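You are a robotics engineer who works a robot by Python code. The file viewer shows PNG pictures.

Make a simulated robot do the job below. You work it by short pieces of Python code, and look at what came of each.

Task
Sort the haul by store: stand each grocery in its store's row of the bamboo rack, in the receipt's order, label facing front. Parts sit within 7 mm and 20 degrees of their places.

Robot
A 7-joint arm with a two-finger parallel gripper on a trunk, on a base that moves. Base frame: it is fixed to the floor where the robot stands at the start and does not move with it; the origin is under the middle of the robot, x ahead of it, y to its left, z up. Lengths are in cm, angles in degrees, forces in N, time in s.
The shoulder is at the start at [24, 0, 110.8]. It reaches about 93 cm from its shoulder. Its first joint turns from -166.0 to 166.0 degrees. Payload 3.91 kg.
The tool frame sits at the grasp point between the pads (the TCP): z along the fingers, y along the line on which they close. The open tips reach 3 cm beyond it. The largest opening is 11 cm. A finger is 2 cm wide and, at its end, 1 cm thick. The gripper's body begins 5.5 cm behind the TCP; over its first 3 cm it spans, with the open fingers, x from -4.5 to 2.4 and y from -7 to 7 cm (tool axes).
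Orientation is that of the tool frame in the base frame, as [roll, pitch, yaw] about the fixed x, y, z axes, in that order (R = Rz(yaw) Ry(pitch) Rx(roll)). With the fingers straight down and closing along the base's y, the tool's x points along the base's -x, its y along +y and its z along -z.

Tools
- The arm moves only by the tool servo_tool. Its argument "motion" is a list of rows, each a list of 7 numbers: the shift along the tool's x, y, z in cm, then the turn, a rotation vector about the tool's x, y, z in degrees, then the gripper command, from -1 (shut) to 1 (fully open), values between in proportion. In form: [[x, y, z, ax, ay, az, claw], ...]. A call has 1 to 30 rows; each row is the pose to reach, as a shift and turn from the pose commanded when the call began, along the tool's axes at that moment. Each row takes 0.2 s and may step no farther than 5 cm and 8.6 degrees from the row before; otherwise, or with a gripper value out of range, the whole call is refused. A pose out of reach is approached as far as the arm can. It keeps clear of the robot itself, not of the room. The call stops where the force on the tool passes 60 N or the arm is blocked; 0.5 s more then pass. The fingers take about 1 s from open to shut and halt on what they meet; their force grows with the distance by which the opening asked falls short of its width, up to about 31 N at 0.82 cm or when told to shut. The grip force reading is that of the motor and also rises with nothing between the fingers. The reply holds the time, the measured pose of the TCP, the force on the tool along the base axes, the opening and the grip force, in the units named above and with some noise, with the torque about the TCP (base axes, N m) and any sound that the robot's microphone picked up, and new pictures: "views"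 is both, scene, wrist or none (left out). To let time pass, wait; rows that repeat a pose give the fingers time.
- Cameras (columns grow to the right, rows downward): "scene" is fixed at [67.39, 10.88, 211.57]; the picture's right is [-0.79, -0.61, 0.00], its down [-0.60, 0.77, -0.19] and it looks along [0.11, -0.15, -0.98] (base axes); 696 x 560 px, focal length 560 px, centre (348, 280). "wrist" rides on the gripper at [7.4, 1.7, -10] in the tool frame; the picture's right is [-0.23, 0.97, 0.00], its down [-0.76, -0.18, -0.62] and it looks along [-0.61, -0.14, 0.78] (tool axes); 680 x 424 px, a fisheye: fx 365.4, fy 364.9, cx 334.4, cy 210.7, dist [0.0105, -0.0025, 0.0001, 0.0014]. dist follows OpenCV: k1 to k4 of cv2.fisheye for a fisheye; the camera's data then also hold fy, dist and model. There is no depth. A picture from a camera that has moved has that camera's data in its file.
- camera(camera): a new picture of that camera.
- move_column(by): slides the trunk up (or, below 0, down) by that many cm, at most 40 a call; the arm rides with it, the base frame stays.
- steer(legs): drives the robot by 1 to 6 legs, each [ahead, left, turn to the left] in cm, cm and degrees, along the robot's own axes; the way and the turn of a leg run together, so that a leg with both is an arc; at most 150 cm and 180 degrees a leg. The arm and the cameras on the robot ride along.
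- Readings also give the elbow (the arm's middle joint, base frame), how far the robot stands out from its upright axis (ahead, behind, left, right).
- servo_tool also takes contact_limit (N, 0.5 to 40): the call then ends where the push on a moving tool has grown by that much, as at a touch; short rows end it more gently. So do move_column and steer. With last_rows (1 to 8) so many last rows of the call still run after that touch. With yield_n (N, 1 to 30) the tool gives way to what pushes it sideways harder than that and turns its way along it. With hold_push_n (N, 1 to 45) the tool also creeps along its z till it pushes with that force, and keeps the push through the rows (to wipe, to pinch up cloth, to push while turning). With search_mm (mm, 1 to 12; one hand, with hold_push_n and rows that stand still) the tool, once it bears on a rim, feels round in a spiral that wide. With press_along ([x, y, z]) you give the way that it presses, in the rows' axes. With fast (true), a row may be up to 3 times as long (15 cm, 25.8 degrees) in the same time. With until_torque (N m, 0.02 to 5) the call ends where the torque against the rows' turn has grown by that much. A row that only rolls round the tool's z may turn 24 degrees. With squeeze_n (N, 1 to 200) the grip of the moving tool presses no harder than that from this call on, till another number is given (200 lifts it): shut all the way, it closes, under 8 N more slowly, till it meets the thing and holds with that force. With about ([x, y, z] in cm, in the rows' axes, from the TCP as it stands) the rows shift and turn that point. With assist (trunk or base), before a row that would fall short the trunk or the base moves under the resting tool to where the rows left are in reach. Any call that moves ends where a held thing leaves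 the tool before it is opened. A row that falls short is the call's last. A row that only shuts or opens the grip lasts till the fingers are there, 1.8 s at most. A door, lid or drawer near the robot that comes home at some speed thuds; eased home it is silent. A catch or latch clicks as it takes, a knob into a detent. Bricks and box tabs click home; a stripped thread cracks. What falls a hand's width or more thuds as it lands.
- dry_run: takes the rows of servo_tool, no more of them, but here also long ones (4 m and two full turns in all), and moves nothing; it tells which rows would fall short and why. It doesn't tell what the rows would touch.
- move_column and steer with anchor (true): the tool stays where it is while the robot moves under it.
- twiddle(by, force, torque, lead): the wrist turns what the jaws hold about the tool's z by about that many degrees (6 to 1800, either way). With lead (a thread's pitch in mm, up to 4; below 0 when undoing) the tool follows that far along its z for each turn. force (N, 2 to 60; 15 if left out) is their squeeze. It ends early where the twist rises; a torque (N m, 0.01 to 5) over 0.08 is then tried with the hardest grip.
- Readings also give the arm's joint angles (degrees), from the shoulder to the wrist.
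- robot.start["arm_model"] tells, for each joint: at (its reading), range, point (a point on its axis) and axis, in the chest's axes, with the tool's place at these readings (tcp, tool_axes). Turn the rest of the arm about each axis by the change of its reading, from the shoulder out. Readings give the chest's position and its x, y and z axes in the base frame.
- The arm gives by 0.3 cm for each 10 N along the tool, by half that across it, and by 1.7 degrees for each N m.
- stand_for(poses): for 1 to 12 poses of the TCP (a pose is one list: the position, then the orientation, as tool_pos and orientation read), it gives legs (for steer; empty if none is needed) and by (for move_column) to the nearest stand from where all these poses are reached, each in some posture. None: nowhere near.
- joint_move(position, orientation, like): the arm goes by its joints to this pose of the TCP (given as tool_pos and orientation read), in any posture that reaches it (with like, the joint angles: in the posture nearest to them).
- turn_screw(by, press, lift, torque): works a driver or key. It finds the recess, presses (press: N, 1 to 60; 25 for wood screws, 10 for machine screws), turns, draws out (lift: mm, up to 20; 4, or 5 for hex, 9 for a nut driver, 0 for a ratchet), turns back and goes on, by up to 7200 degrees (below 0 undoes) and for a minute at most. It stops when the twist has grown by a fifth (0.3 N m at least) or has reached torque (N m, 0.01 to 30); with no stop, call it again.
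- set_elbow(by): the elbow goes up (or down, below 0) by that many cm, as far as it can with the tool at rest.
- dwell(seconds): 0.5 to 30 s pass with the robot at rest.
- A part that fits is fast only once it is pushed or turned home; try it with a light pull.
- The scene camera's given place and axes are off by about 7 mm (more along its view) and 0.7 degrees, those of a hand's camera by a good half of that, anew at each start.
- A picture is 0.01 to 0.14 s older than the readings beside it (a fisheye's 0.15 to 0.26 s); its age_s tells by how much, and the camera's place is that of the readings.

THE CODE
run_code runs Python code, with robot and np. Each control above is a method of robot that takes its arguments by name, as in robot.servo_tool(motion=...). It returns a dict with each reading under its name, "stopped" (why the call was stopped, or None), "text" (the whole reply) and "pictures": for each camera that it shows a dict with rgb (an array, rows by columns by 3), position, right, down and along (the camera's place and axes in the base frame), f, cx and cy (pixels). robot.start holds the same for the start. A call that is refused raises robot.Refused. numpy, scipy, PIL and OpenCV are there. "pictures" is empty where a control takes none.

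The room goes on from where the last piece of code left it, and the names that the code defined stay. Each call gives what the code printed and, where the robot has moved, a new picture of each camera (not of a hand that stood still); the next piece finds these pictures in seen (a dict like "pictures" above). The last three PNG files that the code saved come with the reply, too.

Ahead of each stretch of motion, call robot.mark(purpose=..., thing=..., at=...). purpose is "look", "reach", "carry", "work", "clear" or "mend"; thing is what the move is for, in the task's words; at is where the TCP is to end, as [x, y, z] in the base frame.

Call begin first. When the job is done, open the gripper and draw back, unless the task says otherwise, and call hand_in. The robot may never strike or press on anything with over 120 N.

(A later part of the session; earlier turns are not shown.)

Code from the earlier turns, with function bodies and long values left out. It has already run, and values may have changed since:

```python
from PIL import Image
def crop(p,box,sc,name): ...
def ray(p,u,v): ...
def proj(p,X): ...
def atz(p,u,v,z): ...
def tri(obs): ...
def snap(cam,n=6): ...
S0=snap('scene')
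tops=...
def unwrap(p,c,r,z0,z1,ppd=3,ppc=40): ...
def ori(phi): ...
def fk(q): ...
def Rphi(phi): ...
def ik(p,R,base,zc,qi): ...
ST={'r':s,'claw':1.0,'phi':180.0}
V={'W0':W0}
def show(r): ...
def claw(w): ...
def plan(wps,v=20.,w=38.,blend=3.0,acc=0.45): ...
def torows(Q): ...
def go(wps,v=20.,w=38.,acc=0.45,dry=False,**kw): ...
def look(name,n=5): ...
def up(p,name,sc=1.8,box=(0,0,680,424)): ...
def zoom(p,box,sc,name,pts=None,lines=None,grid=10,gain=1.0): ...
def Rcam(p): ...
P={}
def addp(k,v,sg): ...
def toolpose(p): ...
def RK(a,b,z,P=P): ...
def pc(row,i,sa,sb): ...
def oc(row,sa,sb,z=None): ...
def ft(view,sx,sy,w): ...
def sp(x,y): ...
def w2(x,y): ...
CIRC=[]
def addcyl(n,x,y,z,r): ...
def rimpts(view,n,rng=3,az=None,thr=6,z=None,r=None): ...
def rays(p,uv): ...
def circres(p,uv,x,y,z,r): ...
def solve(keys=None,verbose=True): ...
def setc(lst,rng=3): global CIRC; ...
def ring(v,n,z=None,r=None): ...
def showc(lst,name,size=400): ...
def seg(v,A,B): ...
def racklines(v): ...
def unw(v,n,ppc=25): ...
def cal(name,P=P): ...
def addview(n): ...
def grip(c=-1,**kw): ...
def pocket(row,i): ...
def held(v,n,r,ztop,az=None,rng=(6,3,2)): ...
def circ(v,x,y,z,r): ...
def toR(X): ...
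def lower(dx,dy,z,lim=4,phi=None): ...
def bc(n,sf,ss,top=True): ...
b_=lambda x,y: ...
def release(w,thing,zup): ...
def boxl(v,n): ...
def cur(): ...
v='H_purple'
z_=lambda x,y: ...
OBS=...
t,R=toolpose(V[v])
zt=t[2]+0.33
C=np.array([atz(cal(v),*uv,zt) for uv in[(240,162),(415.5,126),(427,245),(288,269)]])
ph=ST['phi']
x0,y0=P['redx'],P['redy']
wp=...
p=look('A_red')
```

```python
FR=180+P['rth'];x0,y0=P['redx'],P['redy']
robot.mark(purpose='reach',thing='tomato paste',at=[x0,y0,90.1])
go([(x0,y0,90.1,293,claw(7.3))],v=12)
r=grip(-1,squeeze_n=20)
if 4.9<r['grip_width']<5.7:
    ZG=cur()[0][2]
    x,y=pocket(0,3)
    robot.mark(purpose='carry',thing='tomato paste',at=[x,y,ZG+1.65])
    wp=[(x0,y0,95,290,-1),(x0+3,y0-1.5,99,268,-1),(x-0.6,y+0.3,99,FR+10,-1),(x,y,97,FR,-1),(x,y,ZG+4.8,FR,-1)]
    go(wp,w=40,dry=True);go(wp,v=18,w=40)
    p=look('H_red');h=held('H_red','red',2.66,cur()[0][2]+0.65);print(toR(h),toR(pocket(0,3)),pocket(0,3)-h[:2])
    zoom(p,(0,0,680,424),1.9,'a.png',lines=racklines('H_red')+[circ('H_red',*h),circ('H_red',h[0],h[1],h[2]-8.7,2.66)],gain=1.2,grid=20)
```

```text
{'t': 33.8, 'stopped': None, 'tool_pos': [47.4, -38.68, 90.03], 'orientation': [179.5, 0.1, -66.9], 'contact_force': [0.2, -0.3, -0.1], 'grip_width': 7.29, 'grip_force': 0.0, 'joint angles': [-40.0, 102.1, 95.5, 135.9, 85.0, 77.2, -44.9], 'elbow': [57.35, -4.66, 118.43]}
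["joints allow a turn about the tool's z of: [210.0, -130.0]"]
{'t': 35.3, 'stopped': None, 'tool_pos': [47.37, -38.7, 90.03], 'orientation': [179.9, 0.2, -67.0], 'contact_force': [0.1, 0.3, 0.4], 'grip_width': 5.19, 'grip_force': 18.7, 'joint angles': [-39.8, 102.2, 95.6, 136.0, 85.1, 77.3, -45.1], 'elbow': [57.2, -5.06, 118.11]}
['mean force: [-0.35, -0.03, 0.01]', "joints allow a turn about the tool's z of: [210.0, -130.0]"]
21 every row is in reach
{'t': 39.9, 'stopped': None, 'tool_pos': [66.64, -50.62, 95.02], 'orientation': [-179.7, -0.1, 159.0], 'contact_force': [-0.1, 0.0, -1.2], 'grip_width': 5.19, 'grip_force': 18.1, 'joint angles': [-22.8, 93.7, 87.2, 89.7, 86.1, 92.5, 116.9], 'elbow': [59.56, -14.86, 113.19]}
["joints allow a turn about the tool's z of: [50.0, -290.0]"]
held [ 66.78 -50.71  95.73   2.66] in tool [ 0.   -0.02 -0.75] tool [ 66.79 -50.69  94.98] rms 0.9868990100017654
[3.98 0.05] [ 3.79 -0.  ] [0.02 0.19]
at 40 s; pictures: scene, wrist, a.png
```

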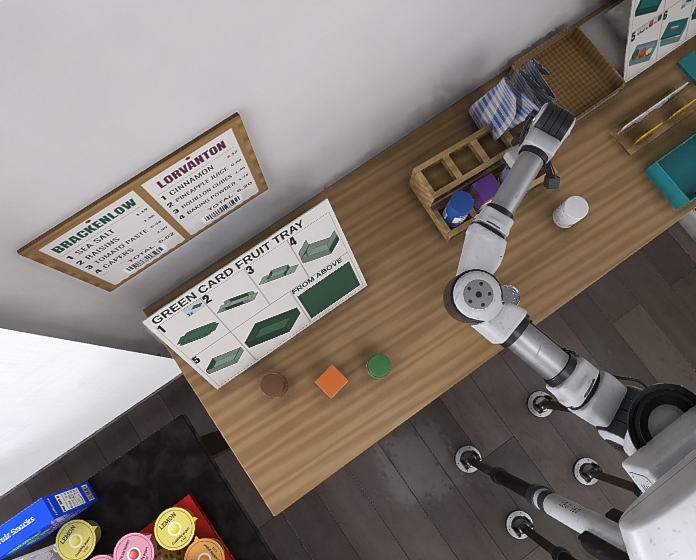

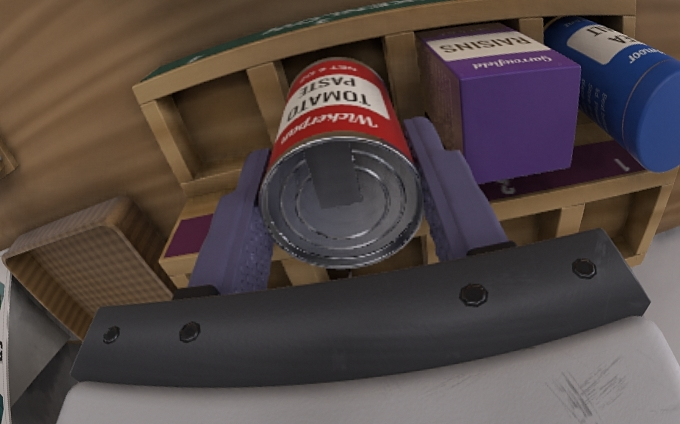

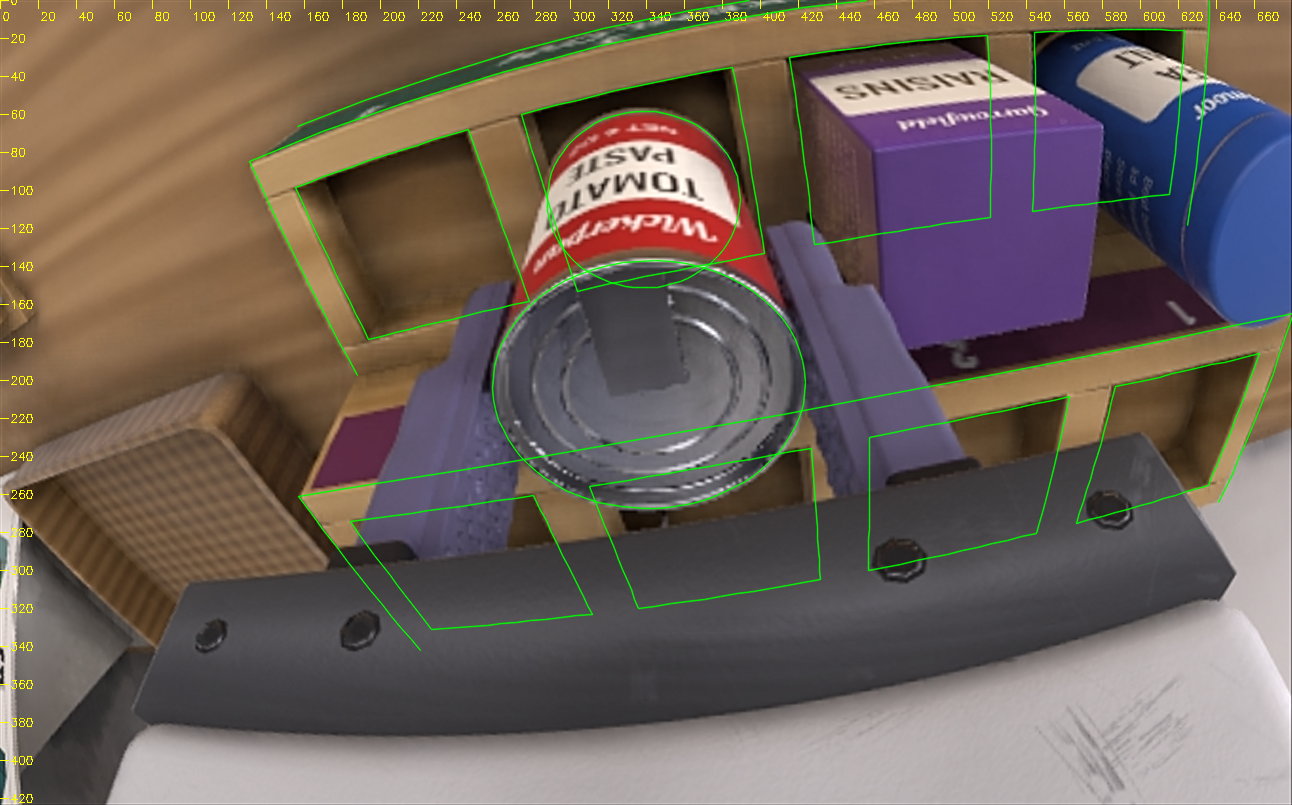

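```python
r=lower(0.0,0.12,ZG+1.0)
addcyl('green',64.88,3.35,91.0,2.5)
for g in(3,2):
    setc([('S0','green','top',np.arange(150,400,10)),('H_purple','green','top',np.arange(0,360,15))],g);solve([k for k in P if k.startswith('green')],verbose=False)
print({k:round(P[k],2) for k in P if k.startswith('green')})
showc([(v,'green') for v in('S0','H_purple','W0','W1','W2')],'a.png')
Image.fromarray(np.vstack([unwrap(cal(v),(P['greenx'],P['greeny']),2.62,81.5,91.3,ppc=22) for v in('W0','W1','W2','H_purple')])).save('b.png')
```

```text
{'t': 42.2, 'stopped': "stopped in row 9: the force on the tool changed by as much as was asked; the commanded pose now lies on the row's line, as far along as the tool got", 'tool_pos': [66.56, -50.57, 91.75], 'orientation': [179.9, 0.3, 159.6], 'contact_force': [-0.2, -0.7, -2.0], 'grip_width': 5.19, 'grip_force': 18.8, 'joint angles': [-23.0, 91.7, 89.8, 90.5, 88.6, 90.2, 115.9], 'elbow': [59.72, -14.9, 111.99]}
["joints allow a turn about the tool's z of: [50.0, -290.0]", "stopped in row 9: the force on the tool changed by as much as was asked; the commanded pose now lies on the row's line, as far along as the tool got"]
{'greenx': 64.83, 'greeny': 3.35, 'greenz': 91.11, 'greenr': 2.43}
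at 42 s; pictures: scene, wrist, a.png, b.png
```

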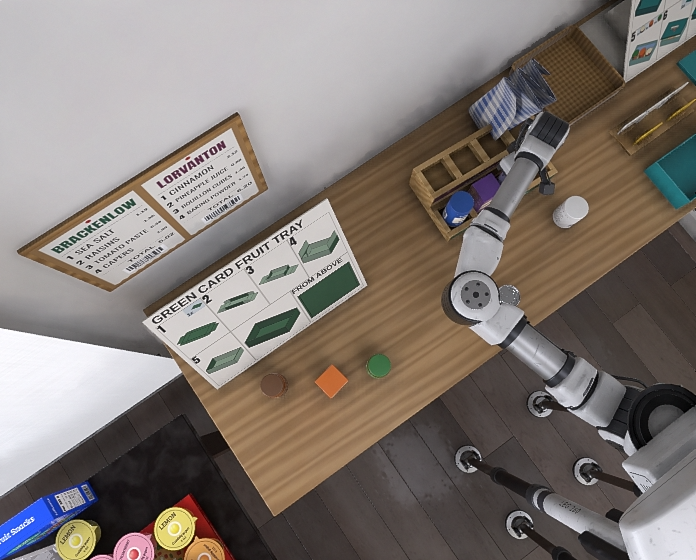

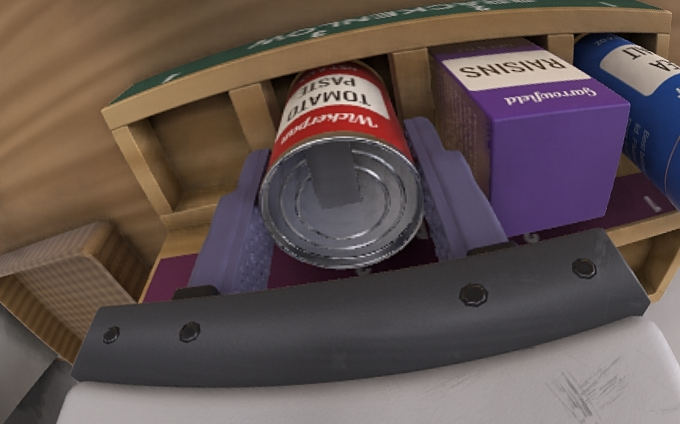

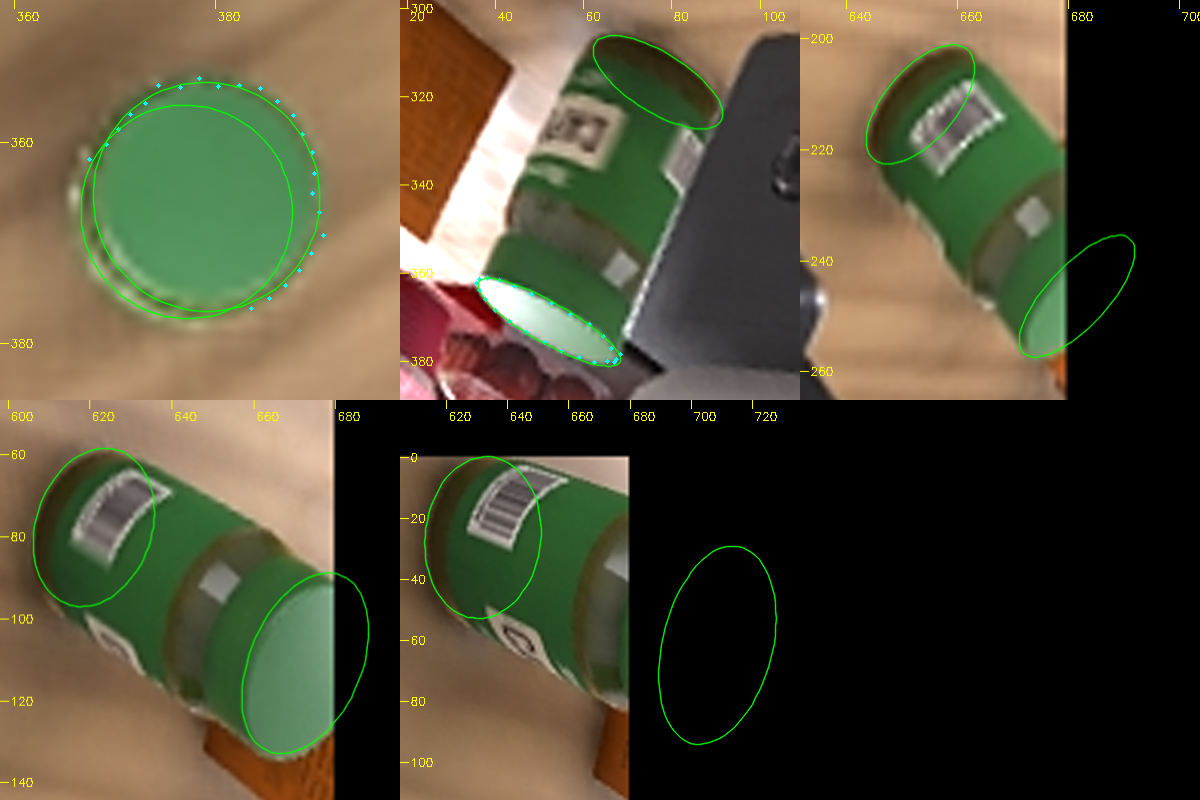

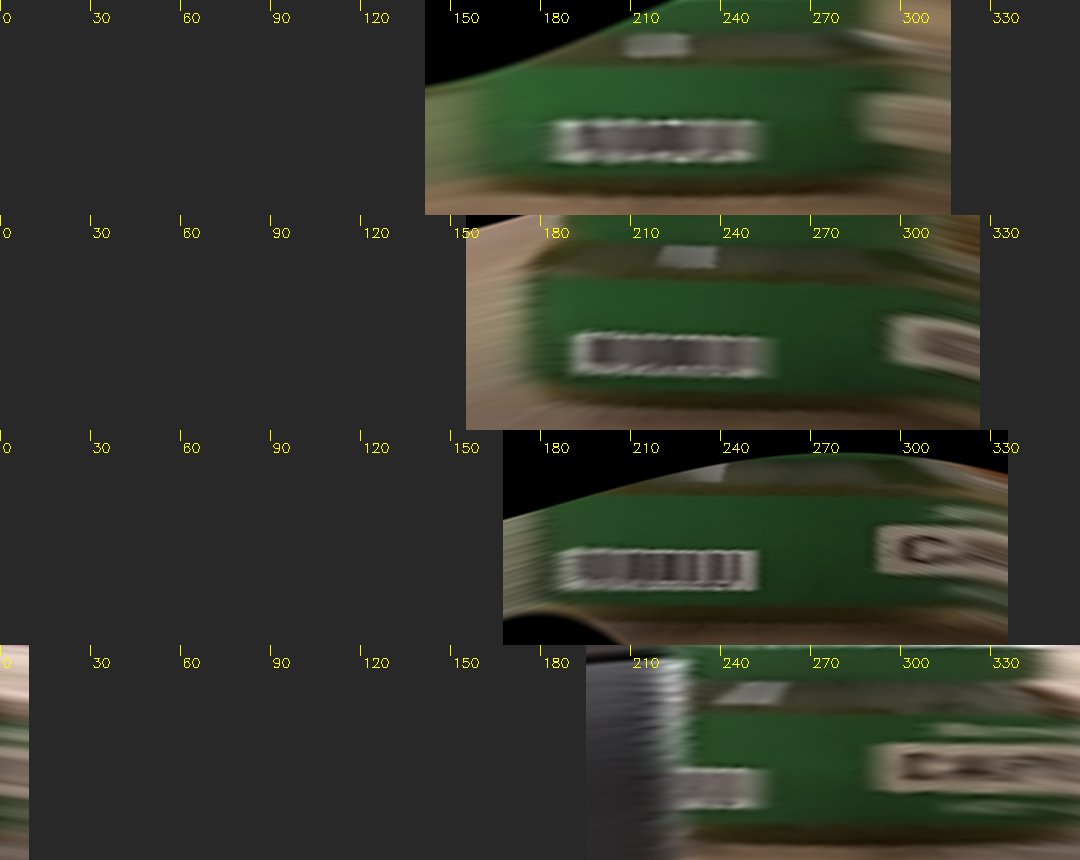

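```python
release(5.95,'tomato paste',99)
p,_=cur();ph=ST['phi']
x0,y0=P['greenx'],P['greeny']
robot.mark(purpose='reach',thing='capers',at=[x0,y0,89.5])
wp=[(p[0],p[1],99.5,ph,claw(5.95)),(p[0]-1,p[1]+2,102,ph+14,claw(6.2)),(x0,y0-1,101,338,claw(7.5)),(x0,y0,97,348,claw(7.5))]
Q=plan(wp,20,41);d=robot.dry_run(motion=torows(Q));print(len(Q),d['text'])
if 'every row is in reach' in d['text']:
    go(wp,w=41)
    p=look('A_green');addview('A_green')
    for g in(6,3,2):
        setc([('A_green','green','top',None)],g);solve([k for k in P if k.startswith(('green','A_green'))],verbose=False)
    print({k:round(P[k],2) for k in P if k.startswith('green')})
    showc([('A_green','green')],'a.png');Image.fromarray(unwrap(cal('A_green'),(P['greenx'],P['greeny']),2.62,81.5,91.3,ppc=22)).save('b.png')
```

```text
{'t': 42.8, 'stopped': None, 'tool_pos': [66.57, -50.58, 91.74], 'orientation': [179.9, 0.3, 159.6], 'contact_force': [-0.6, 0.3, 0.7], 'grip_width': 5.93, 'grip_force': 0.0, 'joint angles': [-23.0, 91.7, 89.8, 90.5, 88.6, 90.1, 116.0], 'elbow': [59.72, -14.9, 111.99]}
['mean force: [-0.14, -0.49, -0.67]', "joints allow a turn about the tool's z of: [50.0, -290.0]"]
28 every row is in reach
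{'t': 48.8, 'stopped': None, 'tool_pos': [64.88, 3.35, 97.1], 'orientation': [-179.9, 0.3, -12.0], 'contact_force': [-1.2, -0.1, -0.1], 'grip_width': 7.5, 'grip_force': 0.1, 'joint angles': [-98.0, 102.7, 88.4, 112.1, 77.7, 86.9, -19.0], 'elbow': [32.48, 18.92, 119.01]}
["joints allow a turn about the tool's z of: [190.0, -120.0]"]
{'greenx': 64.83, 'greeny': 3.33, 'greenz': 91.12, 'greenr': 2.48}
at 49 s; pictures: scene, wrist, a.png, b.png
```

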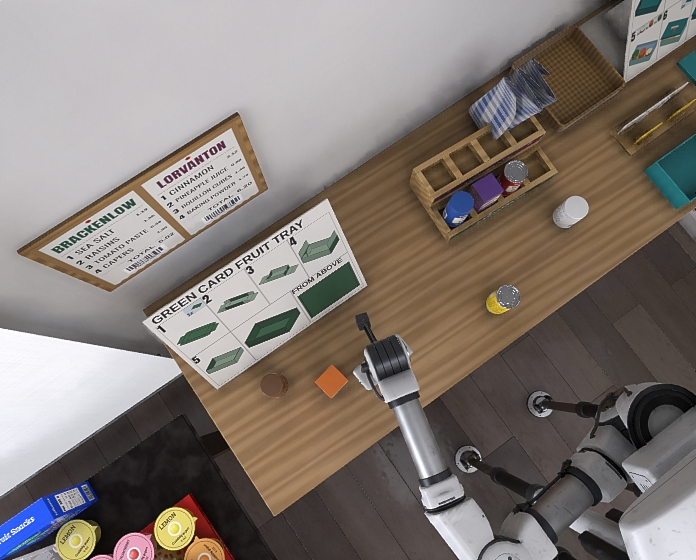

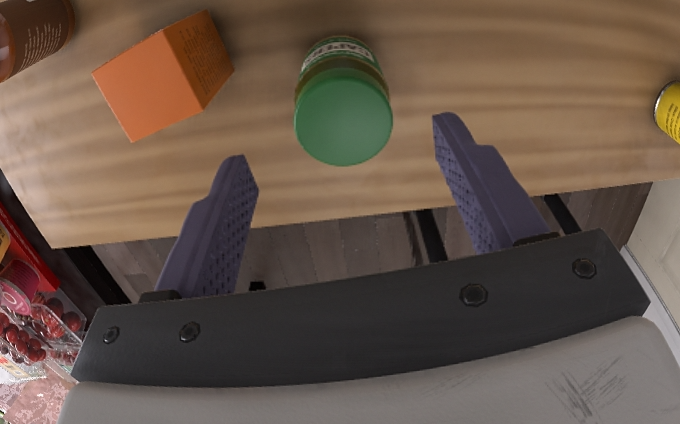

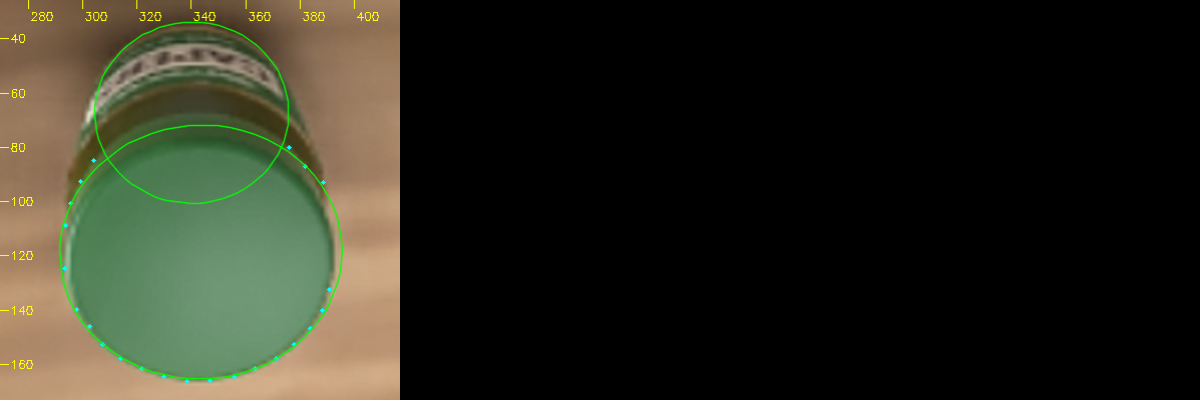

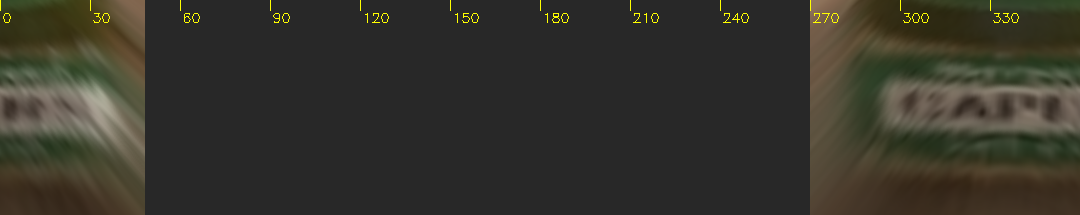

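```python
CIRC=[c for c in CIRC if c[:2] not in(('A_green','green'),('S0','green'))]
CIRC.append(('A_green','green','top',np.array([(295.5,123),(392.5,123),(344,79),(343,165.5),(310,92),(378,92),(309,153),(378,152.5)])))
solve([k for k in P if k.startswith(('green','A_green'))],verbose=False)
setc([('A_green','green','top',np.arange(80,240,10)),('W1','green','top',np.arange(170,330,10))],2)
CIRC.append(('A_green','green','top',np.array([(295.5,123),(392.5,123),(344,79),(310,92),(378,92)])))
solve([k for k in P if k.startswith(('green','A_green'))],verbose=False)
print({k:round(P[k],2) for k in P if k.startswith(('green','A_green'))},toolpose(V['A_green'])[0])
zoom(V['A_green'],(270,20,420,180),6,'a.png',lines=[ring('A_green','green'),ring('A_green','green',82,2.62),ring('A_green','green',88.3,2.62)],gain=1.3)
zoom(V['A_green'],(0,0,250,150),5,'b.png',gain=1.4)
```

```text
{'greenx': 64.84, 'greeny': 3.39, 'greenz': 91.14, 'greenr': 2.33, 'A_green_t0': 0.15, 'A_green_r0': 0.04, 'A_green_t1': 0.06, 'A_green_r1': -0.08, 'A_green_t2': -0.03, 'A_green_r2': -0.03} [64.91  3.43 97.24]
at 49 s; pictures: a.png, b.png
```

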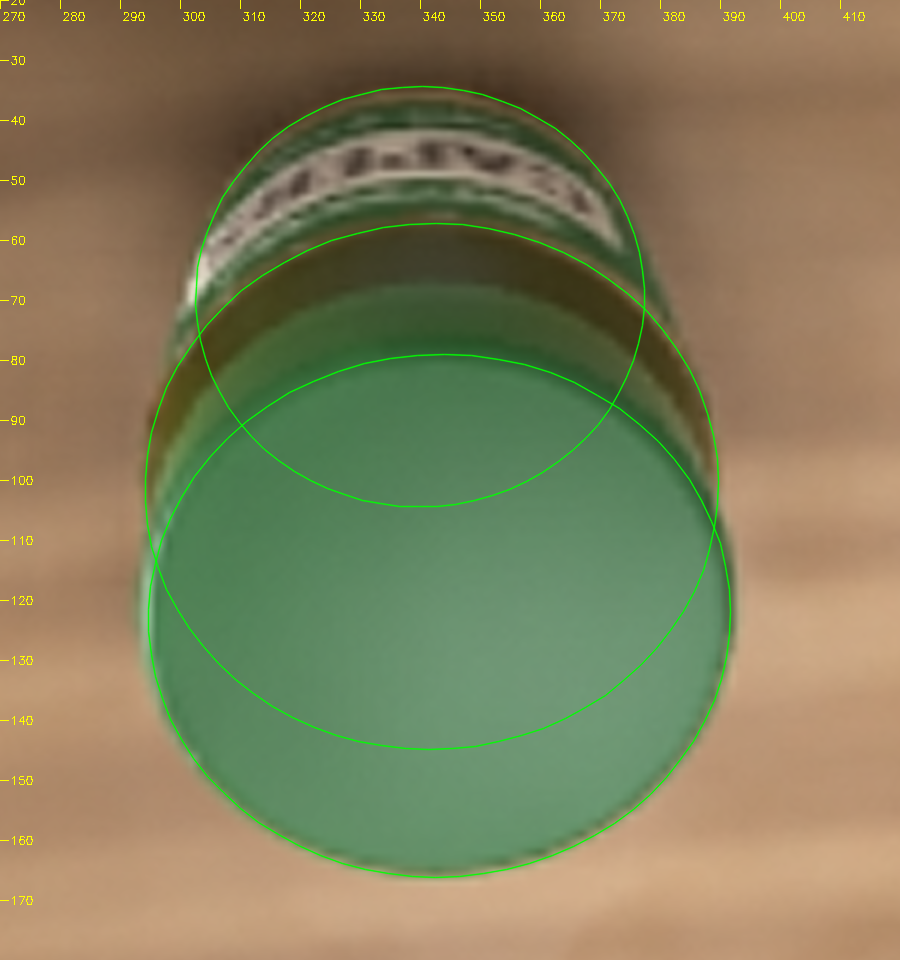

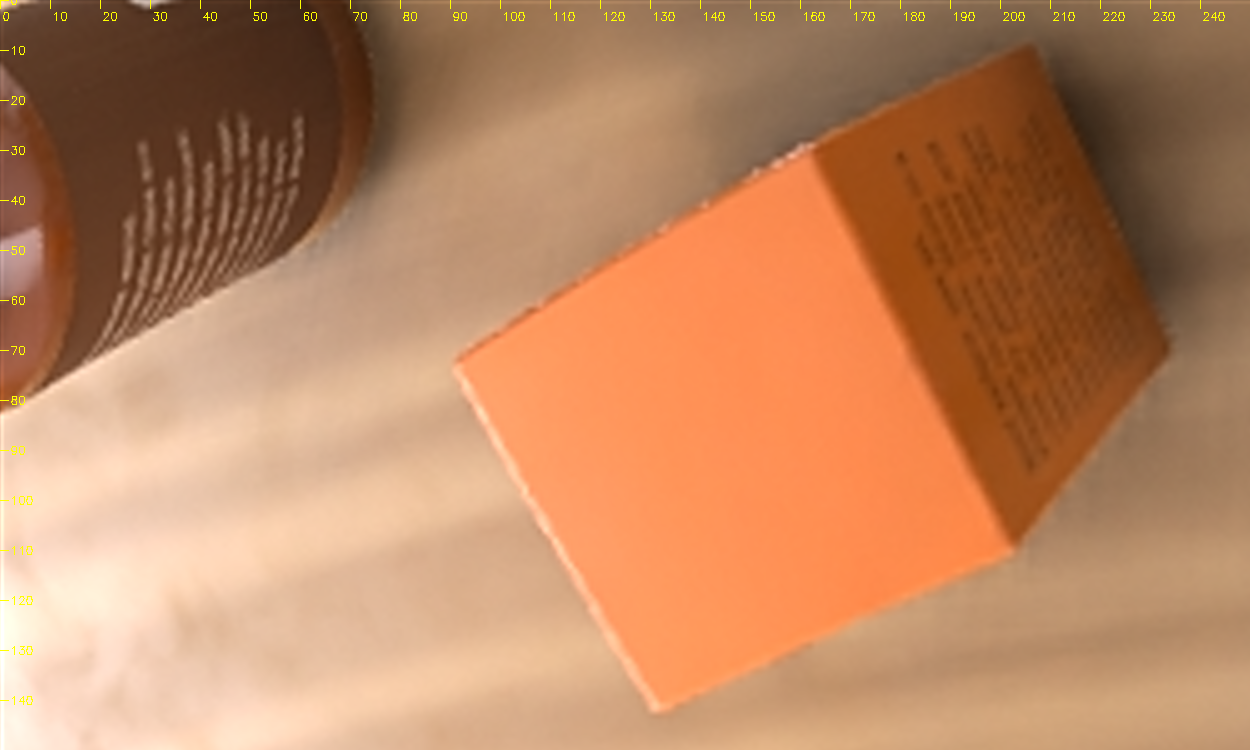

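```python
x0,y0=64.76,3.35
robot.mark(purpose='reach',thing='capers',at=[x0,y0,88.6])
go([(x0,y0,88.6,348,claw(7.0))],v=12)
r=grip(-1,squeeze_n=20)
if 4.9<r['grip_width']<5.7:
    ZG=cur()[0][2];look('G_green',3)
    x,y=pocket(0,4)
    robot.mark(purpose='carry',thing='capers',at=[x,y,ZG+1.65])
    wp=[(x0,y0,94,344,-1),(x0-1,y0-4,101.5,322,-1),(x-0.2,y+1,102,FR+10,-1),(x,y,99,FR+1,-1),(x,y,ZG+4.8,FR,-1)]
    Q=plan(wp,20,41);d=robot.dry_run(motion=torows(Q));print(len(Q),d['text'])
    go(wp,v=20,w=41)
    p=look('H_green');h=held('H_green','green',2.33,cur()[0][2]+91.14-ZG,az=np.arange(-100,60,10));print(toR(h),toR(pocket(0,4)),pocket(0,4)-h[:2])
    zoom(p,(0,0,680,424),1.9,'a.png',lines=racklines('H_green')+[circ('H_green',*h),circ('H_green',h[0],h[1],h[2]-9.1,2.6)],gain=1.2,grid=20)
```

```text
{'t': 50.2, 'stopped': None, 'tool_pos': [64.88, 3.33, 88.51], 'orientation': [180.0, 0.2, -12.1], 'contact_force': [0.3, -0.8, -0.9], 'grip_width': 7.23, 'grip_force': 0.0, 'joint angles': [-97.2, 96.9, 97.5, 113.4, 86.5, 80.5, -20.4], 'elbow': [32.81, 19.57, 114.77]}
["joints allow a turn about the tool's z of: [190.0, -150.0]"]
{'t': 51.6, 'stopped': None, 'tool_pos': [64.88, 3.32, 88.52], 'orientation': [-180.0, 0.0, -12.1], 'contact_force': [0.3, -0.6, 0.8], 'grip_width': 5.11, 'grip_force': 18.4, 'joint angles': [-97.2, 96.9, 97.5, 113.4, 86.5, 80.5, -20.4], 'elbow': [32.81, 19.57, 114.77]}
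['mean force: [0.06, 0.11, -0.14]', "joints allow a turn about the tool's z of: [190.0, -150.0]"]
28 every row is in reach
{'t': 57.6, 'stopped': None, 'tool_pos': [63.9, -57.65, 93.2], 'orientation': [179.9, 0.2, 159.2], 'contact_force': [-0.6, 0.2, -2.5], 'grip_width': 5.11, 'grip_force': 18.6, 'joint angles': [-12.0, 94.0, 90.3, 82.8, 86.2, 90.2, 113.1], 'elbow': [58.85, -21.88, 113.44]}
["joints allow a turn about the tool's z of: [50.0, -300.0]"]
held [ 61.91 -56.67  97.5    2.33] in tool [ 2.36  0.34 -4.13] tool [ 64.01 -57.83  93.38] rms 0.8932044199207655
[11.27 -2.4 ] [11.37  0.  ] [ 2.21 -0.94]
at 58 s; pictures: scene, wrist, a.png
```

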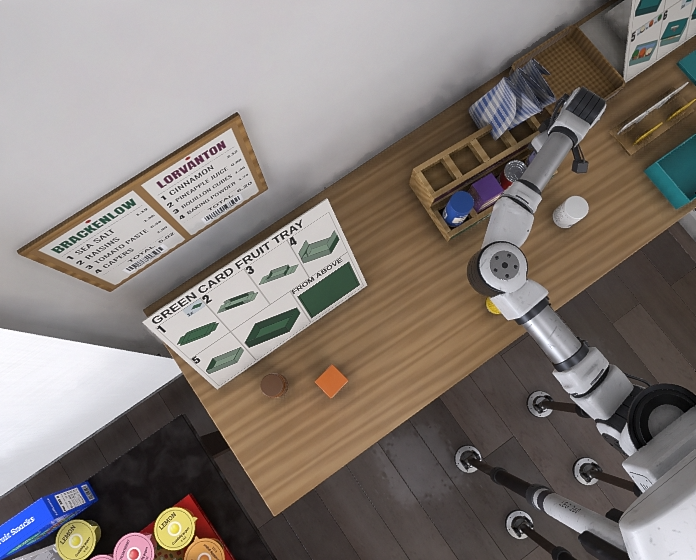

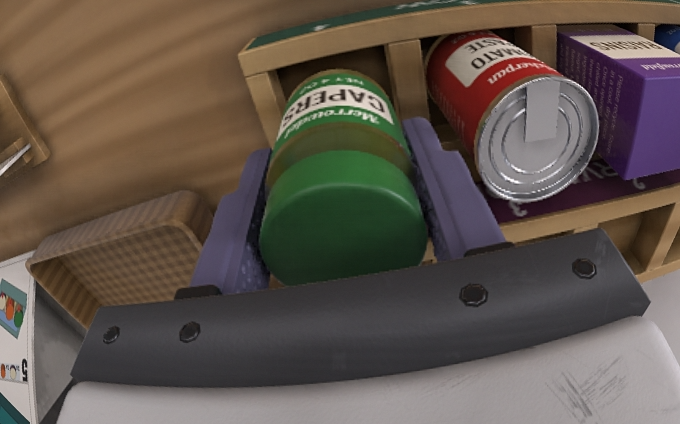

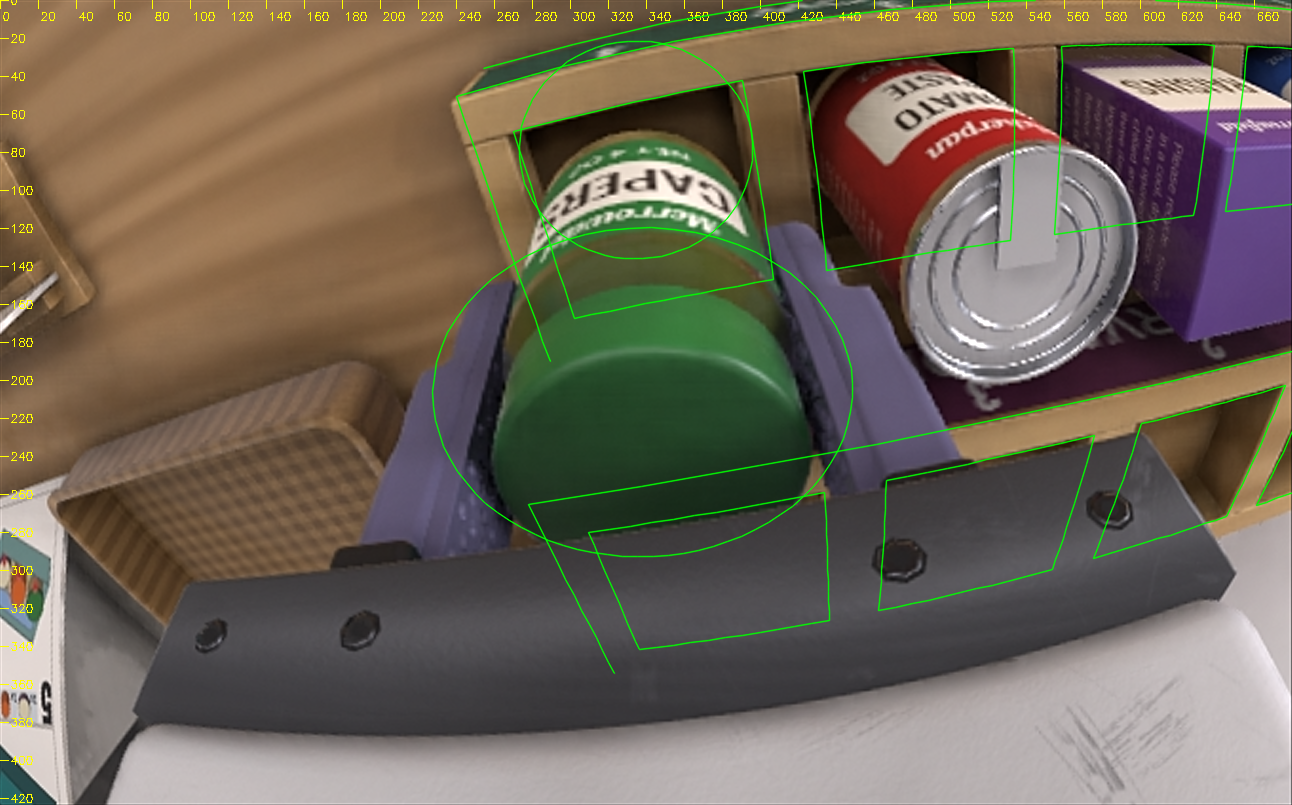

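```python
v='H_green';c=cal(v);t,R=toolpose(V[v]);zb=t[2]-(ZG-82.05)
print('tool',toR(t),'base front',toR(atz(c,335,68.7,zb)),'lid front',toR(atz(c,335,184.5,zb+9.1)))
print([toR(atz(c,*uv,P['z1'])) for uv in[(268.5,71),(385.5,44),(420,38.5)]],toR(pc(0,4,1,-1)(P)),toR(pc(0,4,-1,-1)(P)),toR(pc(0,3,1,-1)(P)))
zoom(V[v],(230,10,450,290),4,'a.png',lines=[circ(v,t[0],t[1],zb,2.58),circ(v,t[0],t[1],zb+9.1,2.33)],pts=[(268.5,71),(385.5,44),(420,38.5)],gain=1.4)
```

```text
tool [11.61 -0.02] base front [11.21 -2.52] lid front [11.35 -2.34]
[array([14.48, -2.89]), array([ 8.64, -2.93]), array([ 6.93, -2.92])] [14.37 -2.97] [ 8.38 -2.97] [ 6.79 -2.97]
at 58 s; pictures: a.png
```

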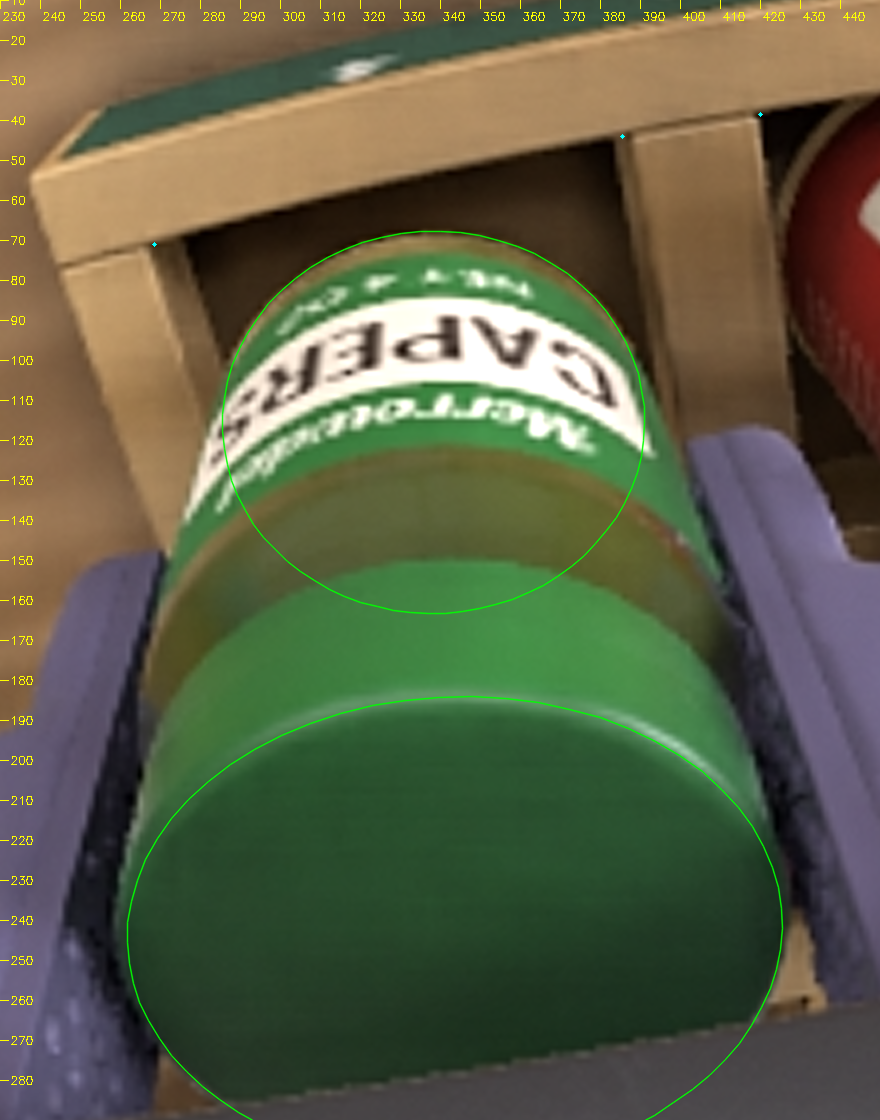

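```python
r=lower(0.04,0.09,ZG+1.0)
addp('orangex',70.9,5);addp('orangey',12.3,5);addp('orangez',90,5);addp('orangea',-8,10);addp('orangew',5.2,1);addp('oranged',5.2,1)
c_=lambda x,y:(230+x/5-.5,300+y/5-.5)
OBS+=[('A_green',bc('orange',1,-1),(162,28.7)),('A_green',bc('orange',1,1),(90.7,72.3)),('A_green',bc('orange',-1,1),(131,143)),('A_green',bc('orange',-1,-1),(203,110.3)),('A_green',bc('orange',1,-1,0),(206.3,8)),('A_green',bc('orange',-1,-1,0),(234.7,69.5)),
('S0',bc('orange',1,-1),c_(510,320)),('S0',bc('orange',-1,-1),c_(592,404)),('S0',bc('orange',-1,1),c_(506,493)),('S0',bc('orange',1,1),c_(423,410))]
solve([k for k in P if k.startswith('orange')],verbose=False);print({k:round(P[k],2) for k in P if k.startswith('orange')})
b=atz(cal('S0'),tops['brown'][0]-.5,tops['brown'][1]-.5,92);print(b)
addcyl('brown',b[0],b[1],92,2.35)
Image.fromarray(np.vstack([unwrap(cal(v),b,2.6,81.5,93,ppc=22) for v in('A_green','G_green','S0')])).save('b.png')
zoom(V['G_green'],(0,0,260,260),4,'a.png',lines=[circ('G_green',b[0],b[1],82,2.6),circ('G_green',*b,2.35)],gain=1.3)
A=zoom(V['H_purple'],(0,280,60,370),9,None);B=zoom(S0,(250,360,360,410),9,None)
im=np.zeros((810,540+990,3),np.uint8);im[:,:540]=A;im[:450,540:]=B;Image.fromarray(im).save('c.png')
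```

```text
{'t': 60.0, 'stopped': "stopped in row 9: the force on the tool changed by as much as was asked; the commanded pose now lies on the row's line, as far along as the tool got", 'tool_pos': [64.03, -57.68, 90.19], 'orientation': [-179.7, -0.1, 159.2], 'contact_force': [-0.2, -0.2, -2.0], 'grip_width': 5.11, 'grip_force': 19.0, 'joint angles': [-12.3, 91.6, 92.3, 82.9, 87.9, 87.8, 113.4], 'elbow': [59.02, -21.63, 112.06]}
["joints allow a turn about the tool's z of: [50.0, -280.0]", "stopped in row 9: the force on the tool changed by as much as was asked; the commanded pose now lies on the row's line, as far along as the tool got"]
{'orangex': 71.02, 'orangey': 12.36, 'orangez': 89.49, 'orangea': -6.55, 'orangew': 5.31, 'oranged': 4.95}
[80.42 20.66 92.  ]
at 60 s; pictures: scene, wrist, b.png, a.png, c.png
```

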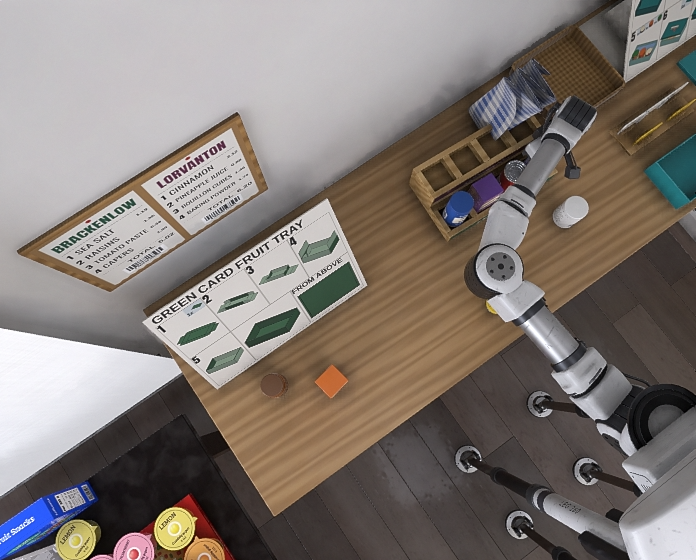

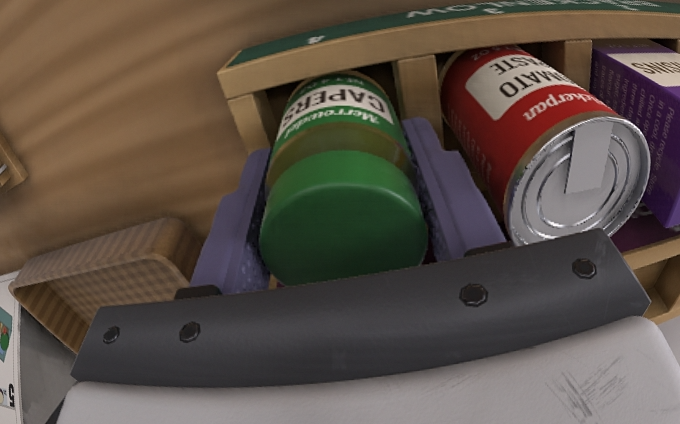

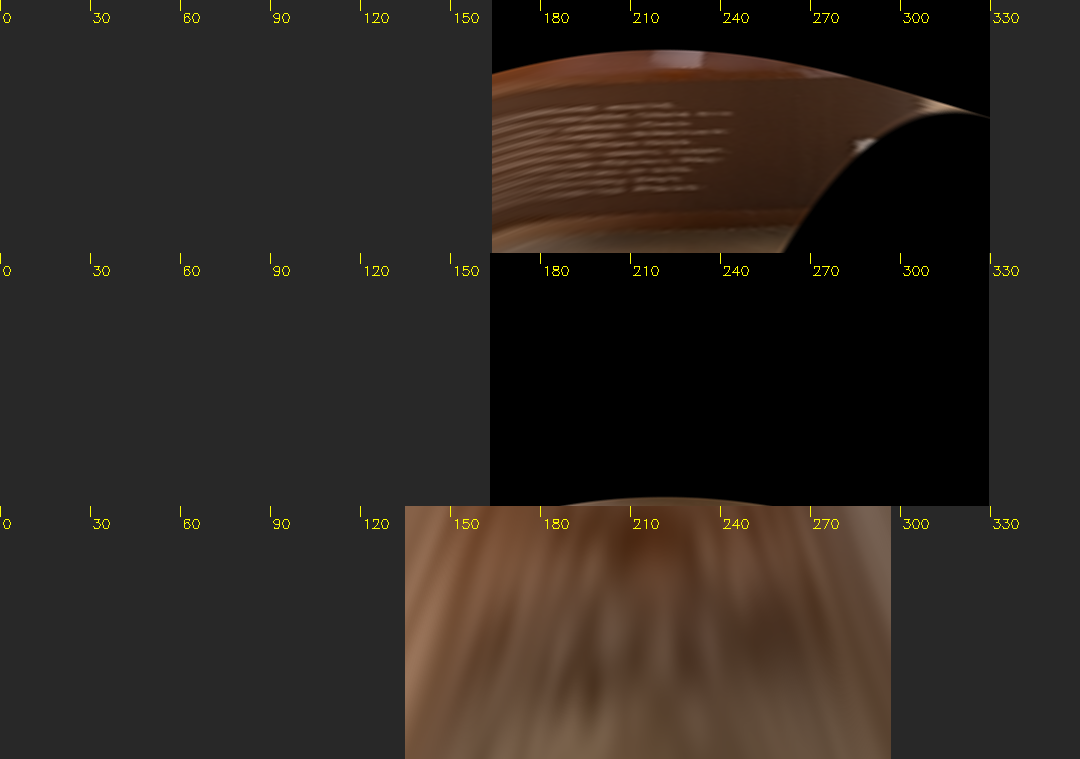

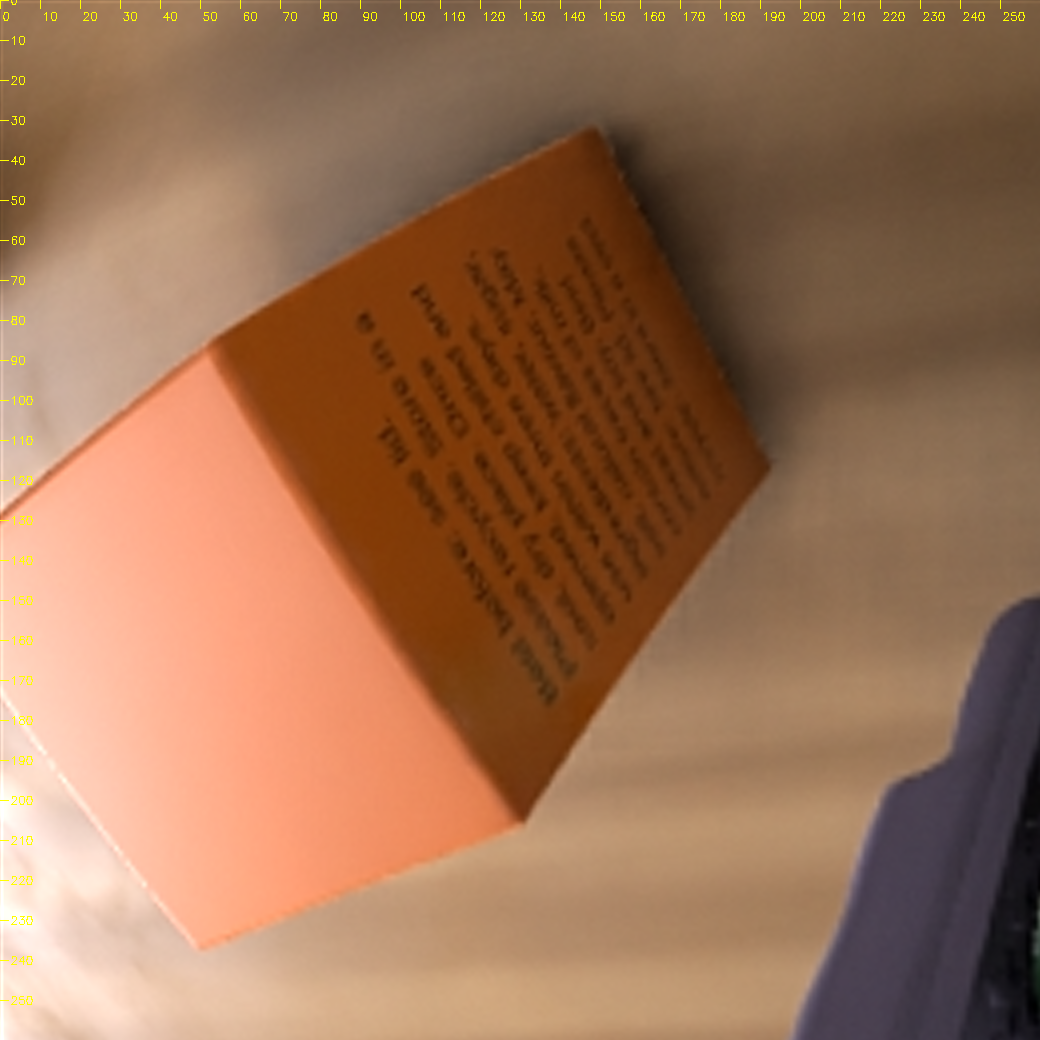

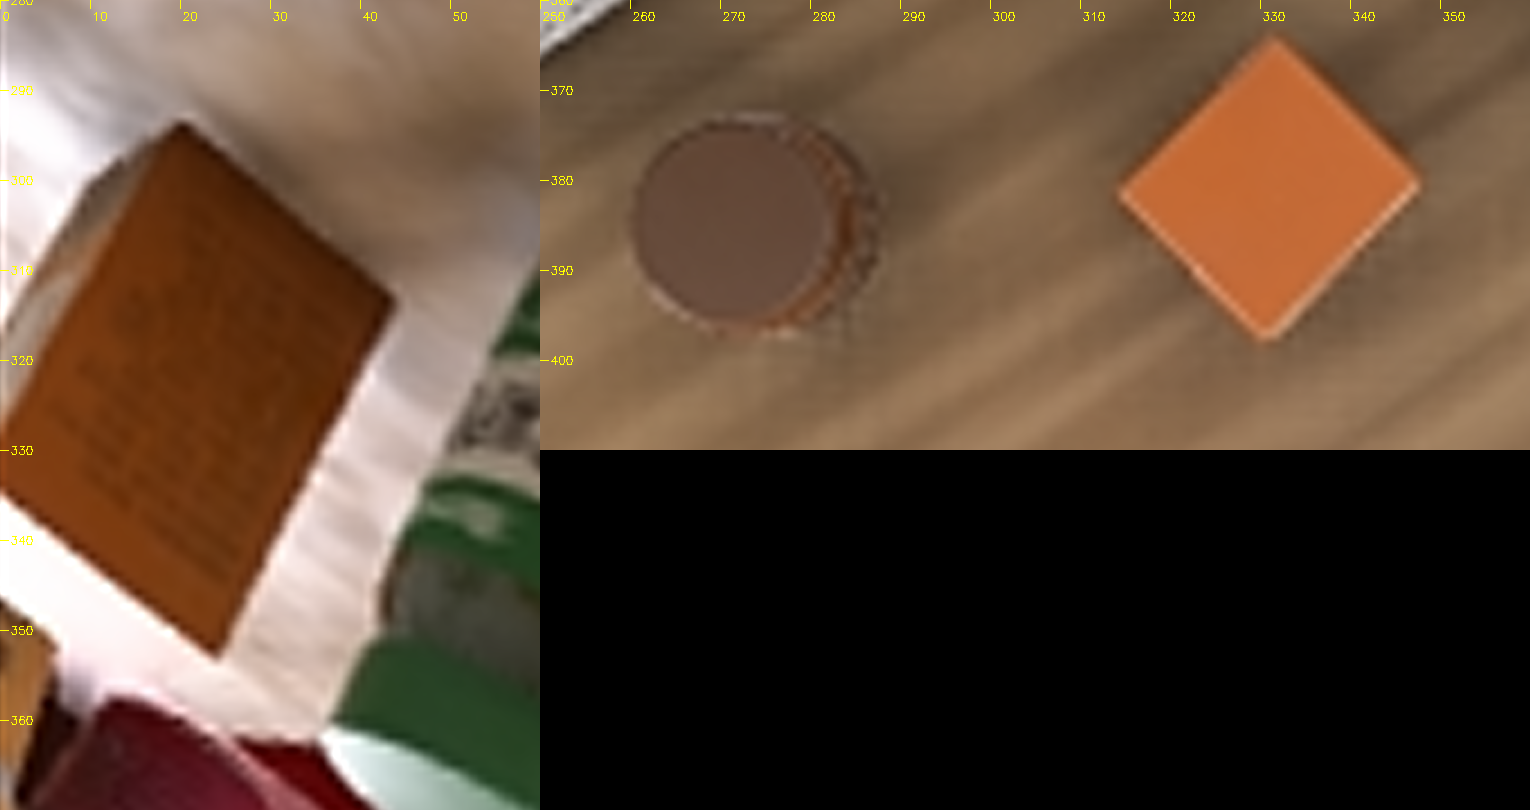

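```python
release(5.9,'capers',98)
p,_=cur();ph=ST['phi']
robot.mark(purpose='reach',thing='cinnamon',at=[80.4,20.7,89.5])
wp=[(p[0],p[1],99,ph,claw(5.9)),(p[0]+0.2,p[1]+3,102,ph+6,claw(6.2)),(78.5,14,102,256,claw(7.5)),(79.4,17,100.5,261,claw(7.5))]
Q=plan(wp,22,41);d=robot.dry_run(motion=torows(Q));print(len(Q),d['text'])
if 'every row is in reach' in d['text']:
    go(wp,v=22,w=41)
    v='A_brown';p=look(v);addview(v)
    zoom(p,(240,0,560,230),4,'a.png',lines=[circ(v,b[0],b[1],82,2.6),circ(v,*b,2.35)]+boxl(v,'orange'),gain=1.3)
```

```text
{'t': 60.8, 'stopped': None, 'tool_pos': [63.99, -57.64, 90.18], 'orientation': [-179.7, -0.1, 159.2], 'contact_force': [0.2, -0.1, -0.1], 'grip_width': 5.92, 'grip_force': 0.0, 'joint angles': [-12.4, 91.6, 92.3, 83.0, 87.9, 87.7, 113.3], 'elbow': [59.02, -21.63, 112.06]}
['mean force: [0.22, -0.31, -0.57]', "joints allow a turn about the tool's z of: [50.0, -280.0]"]
22 every row is in reach
{'t': 65.7, 'stopped': None, 'tool_pos': [79.5, 16.84, 100.75], 'orientation': [-179.9, 0.1, -98.9], 'contact_force': [-0.1, 0.0, -0.5], 'grip_width': 7.39, 'grip_force': 0.2, 'joint angles': [-78.2, 98.5, 86.6, 61.9, 84.1, 96.9, 97.6], 'elbow': [43.66, 14.15, 116.46]}
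["joints allow a turn about the tool's z of: [70.0, -270.0]"]
at 66 s; pictures: scene, wrist, a.png
```

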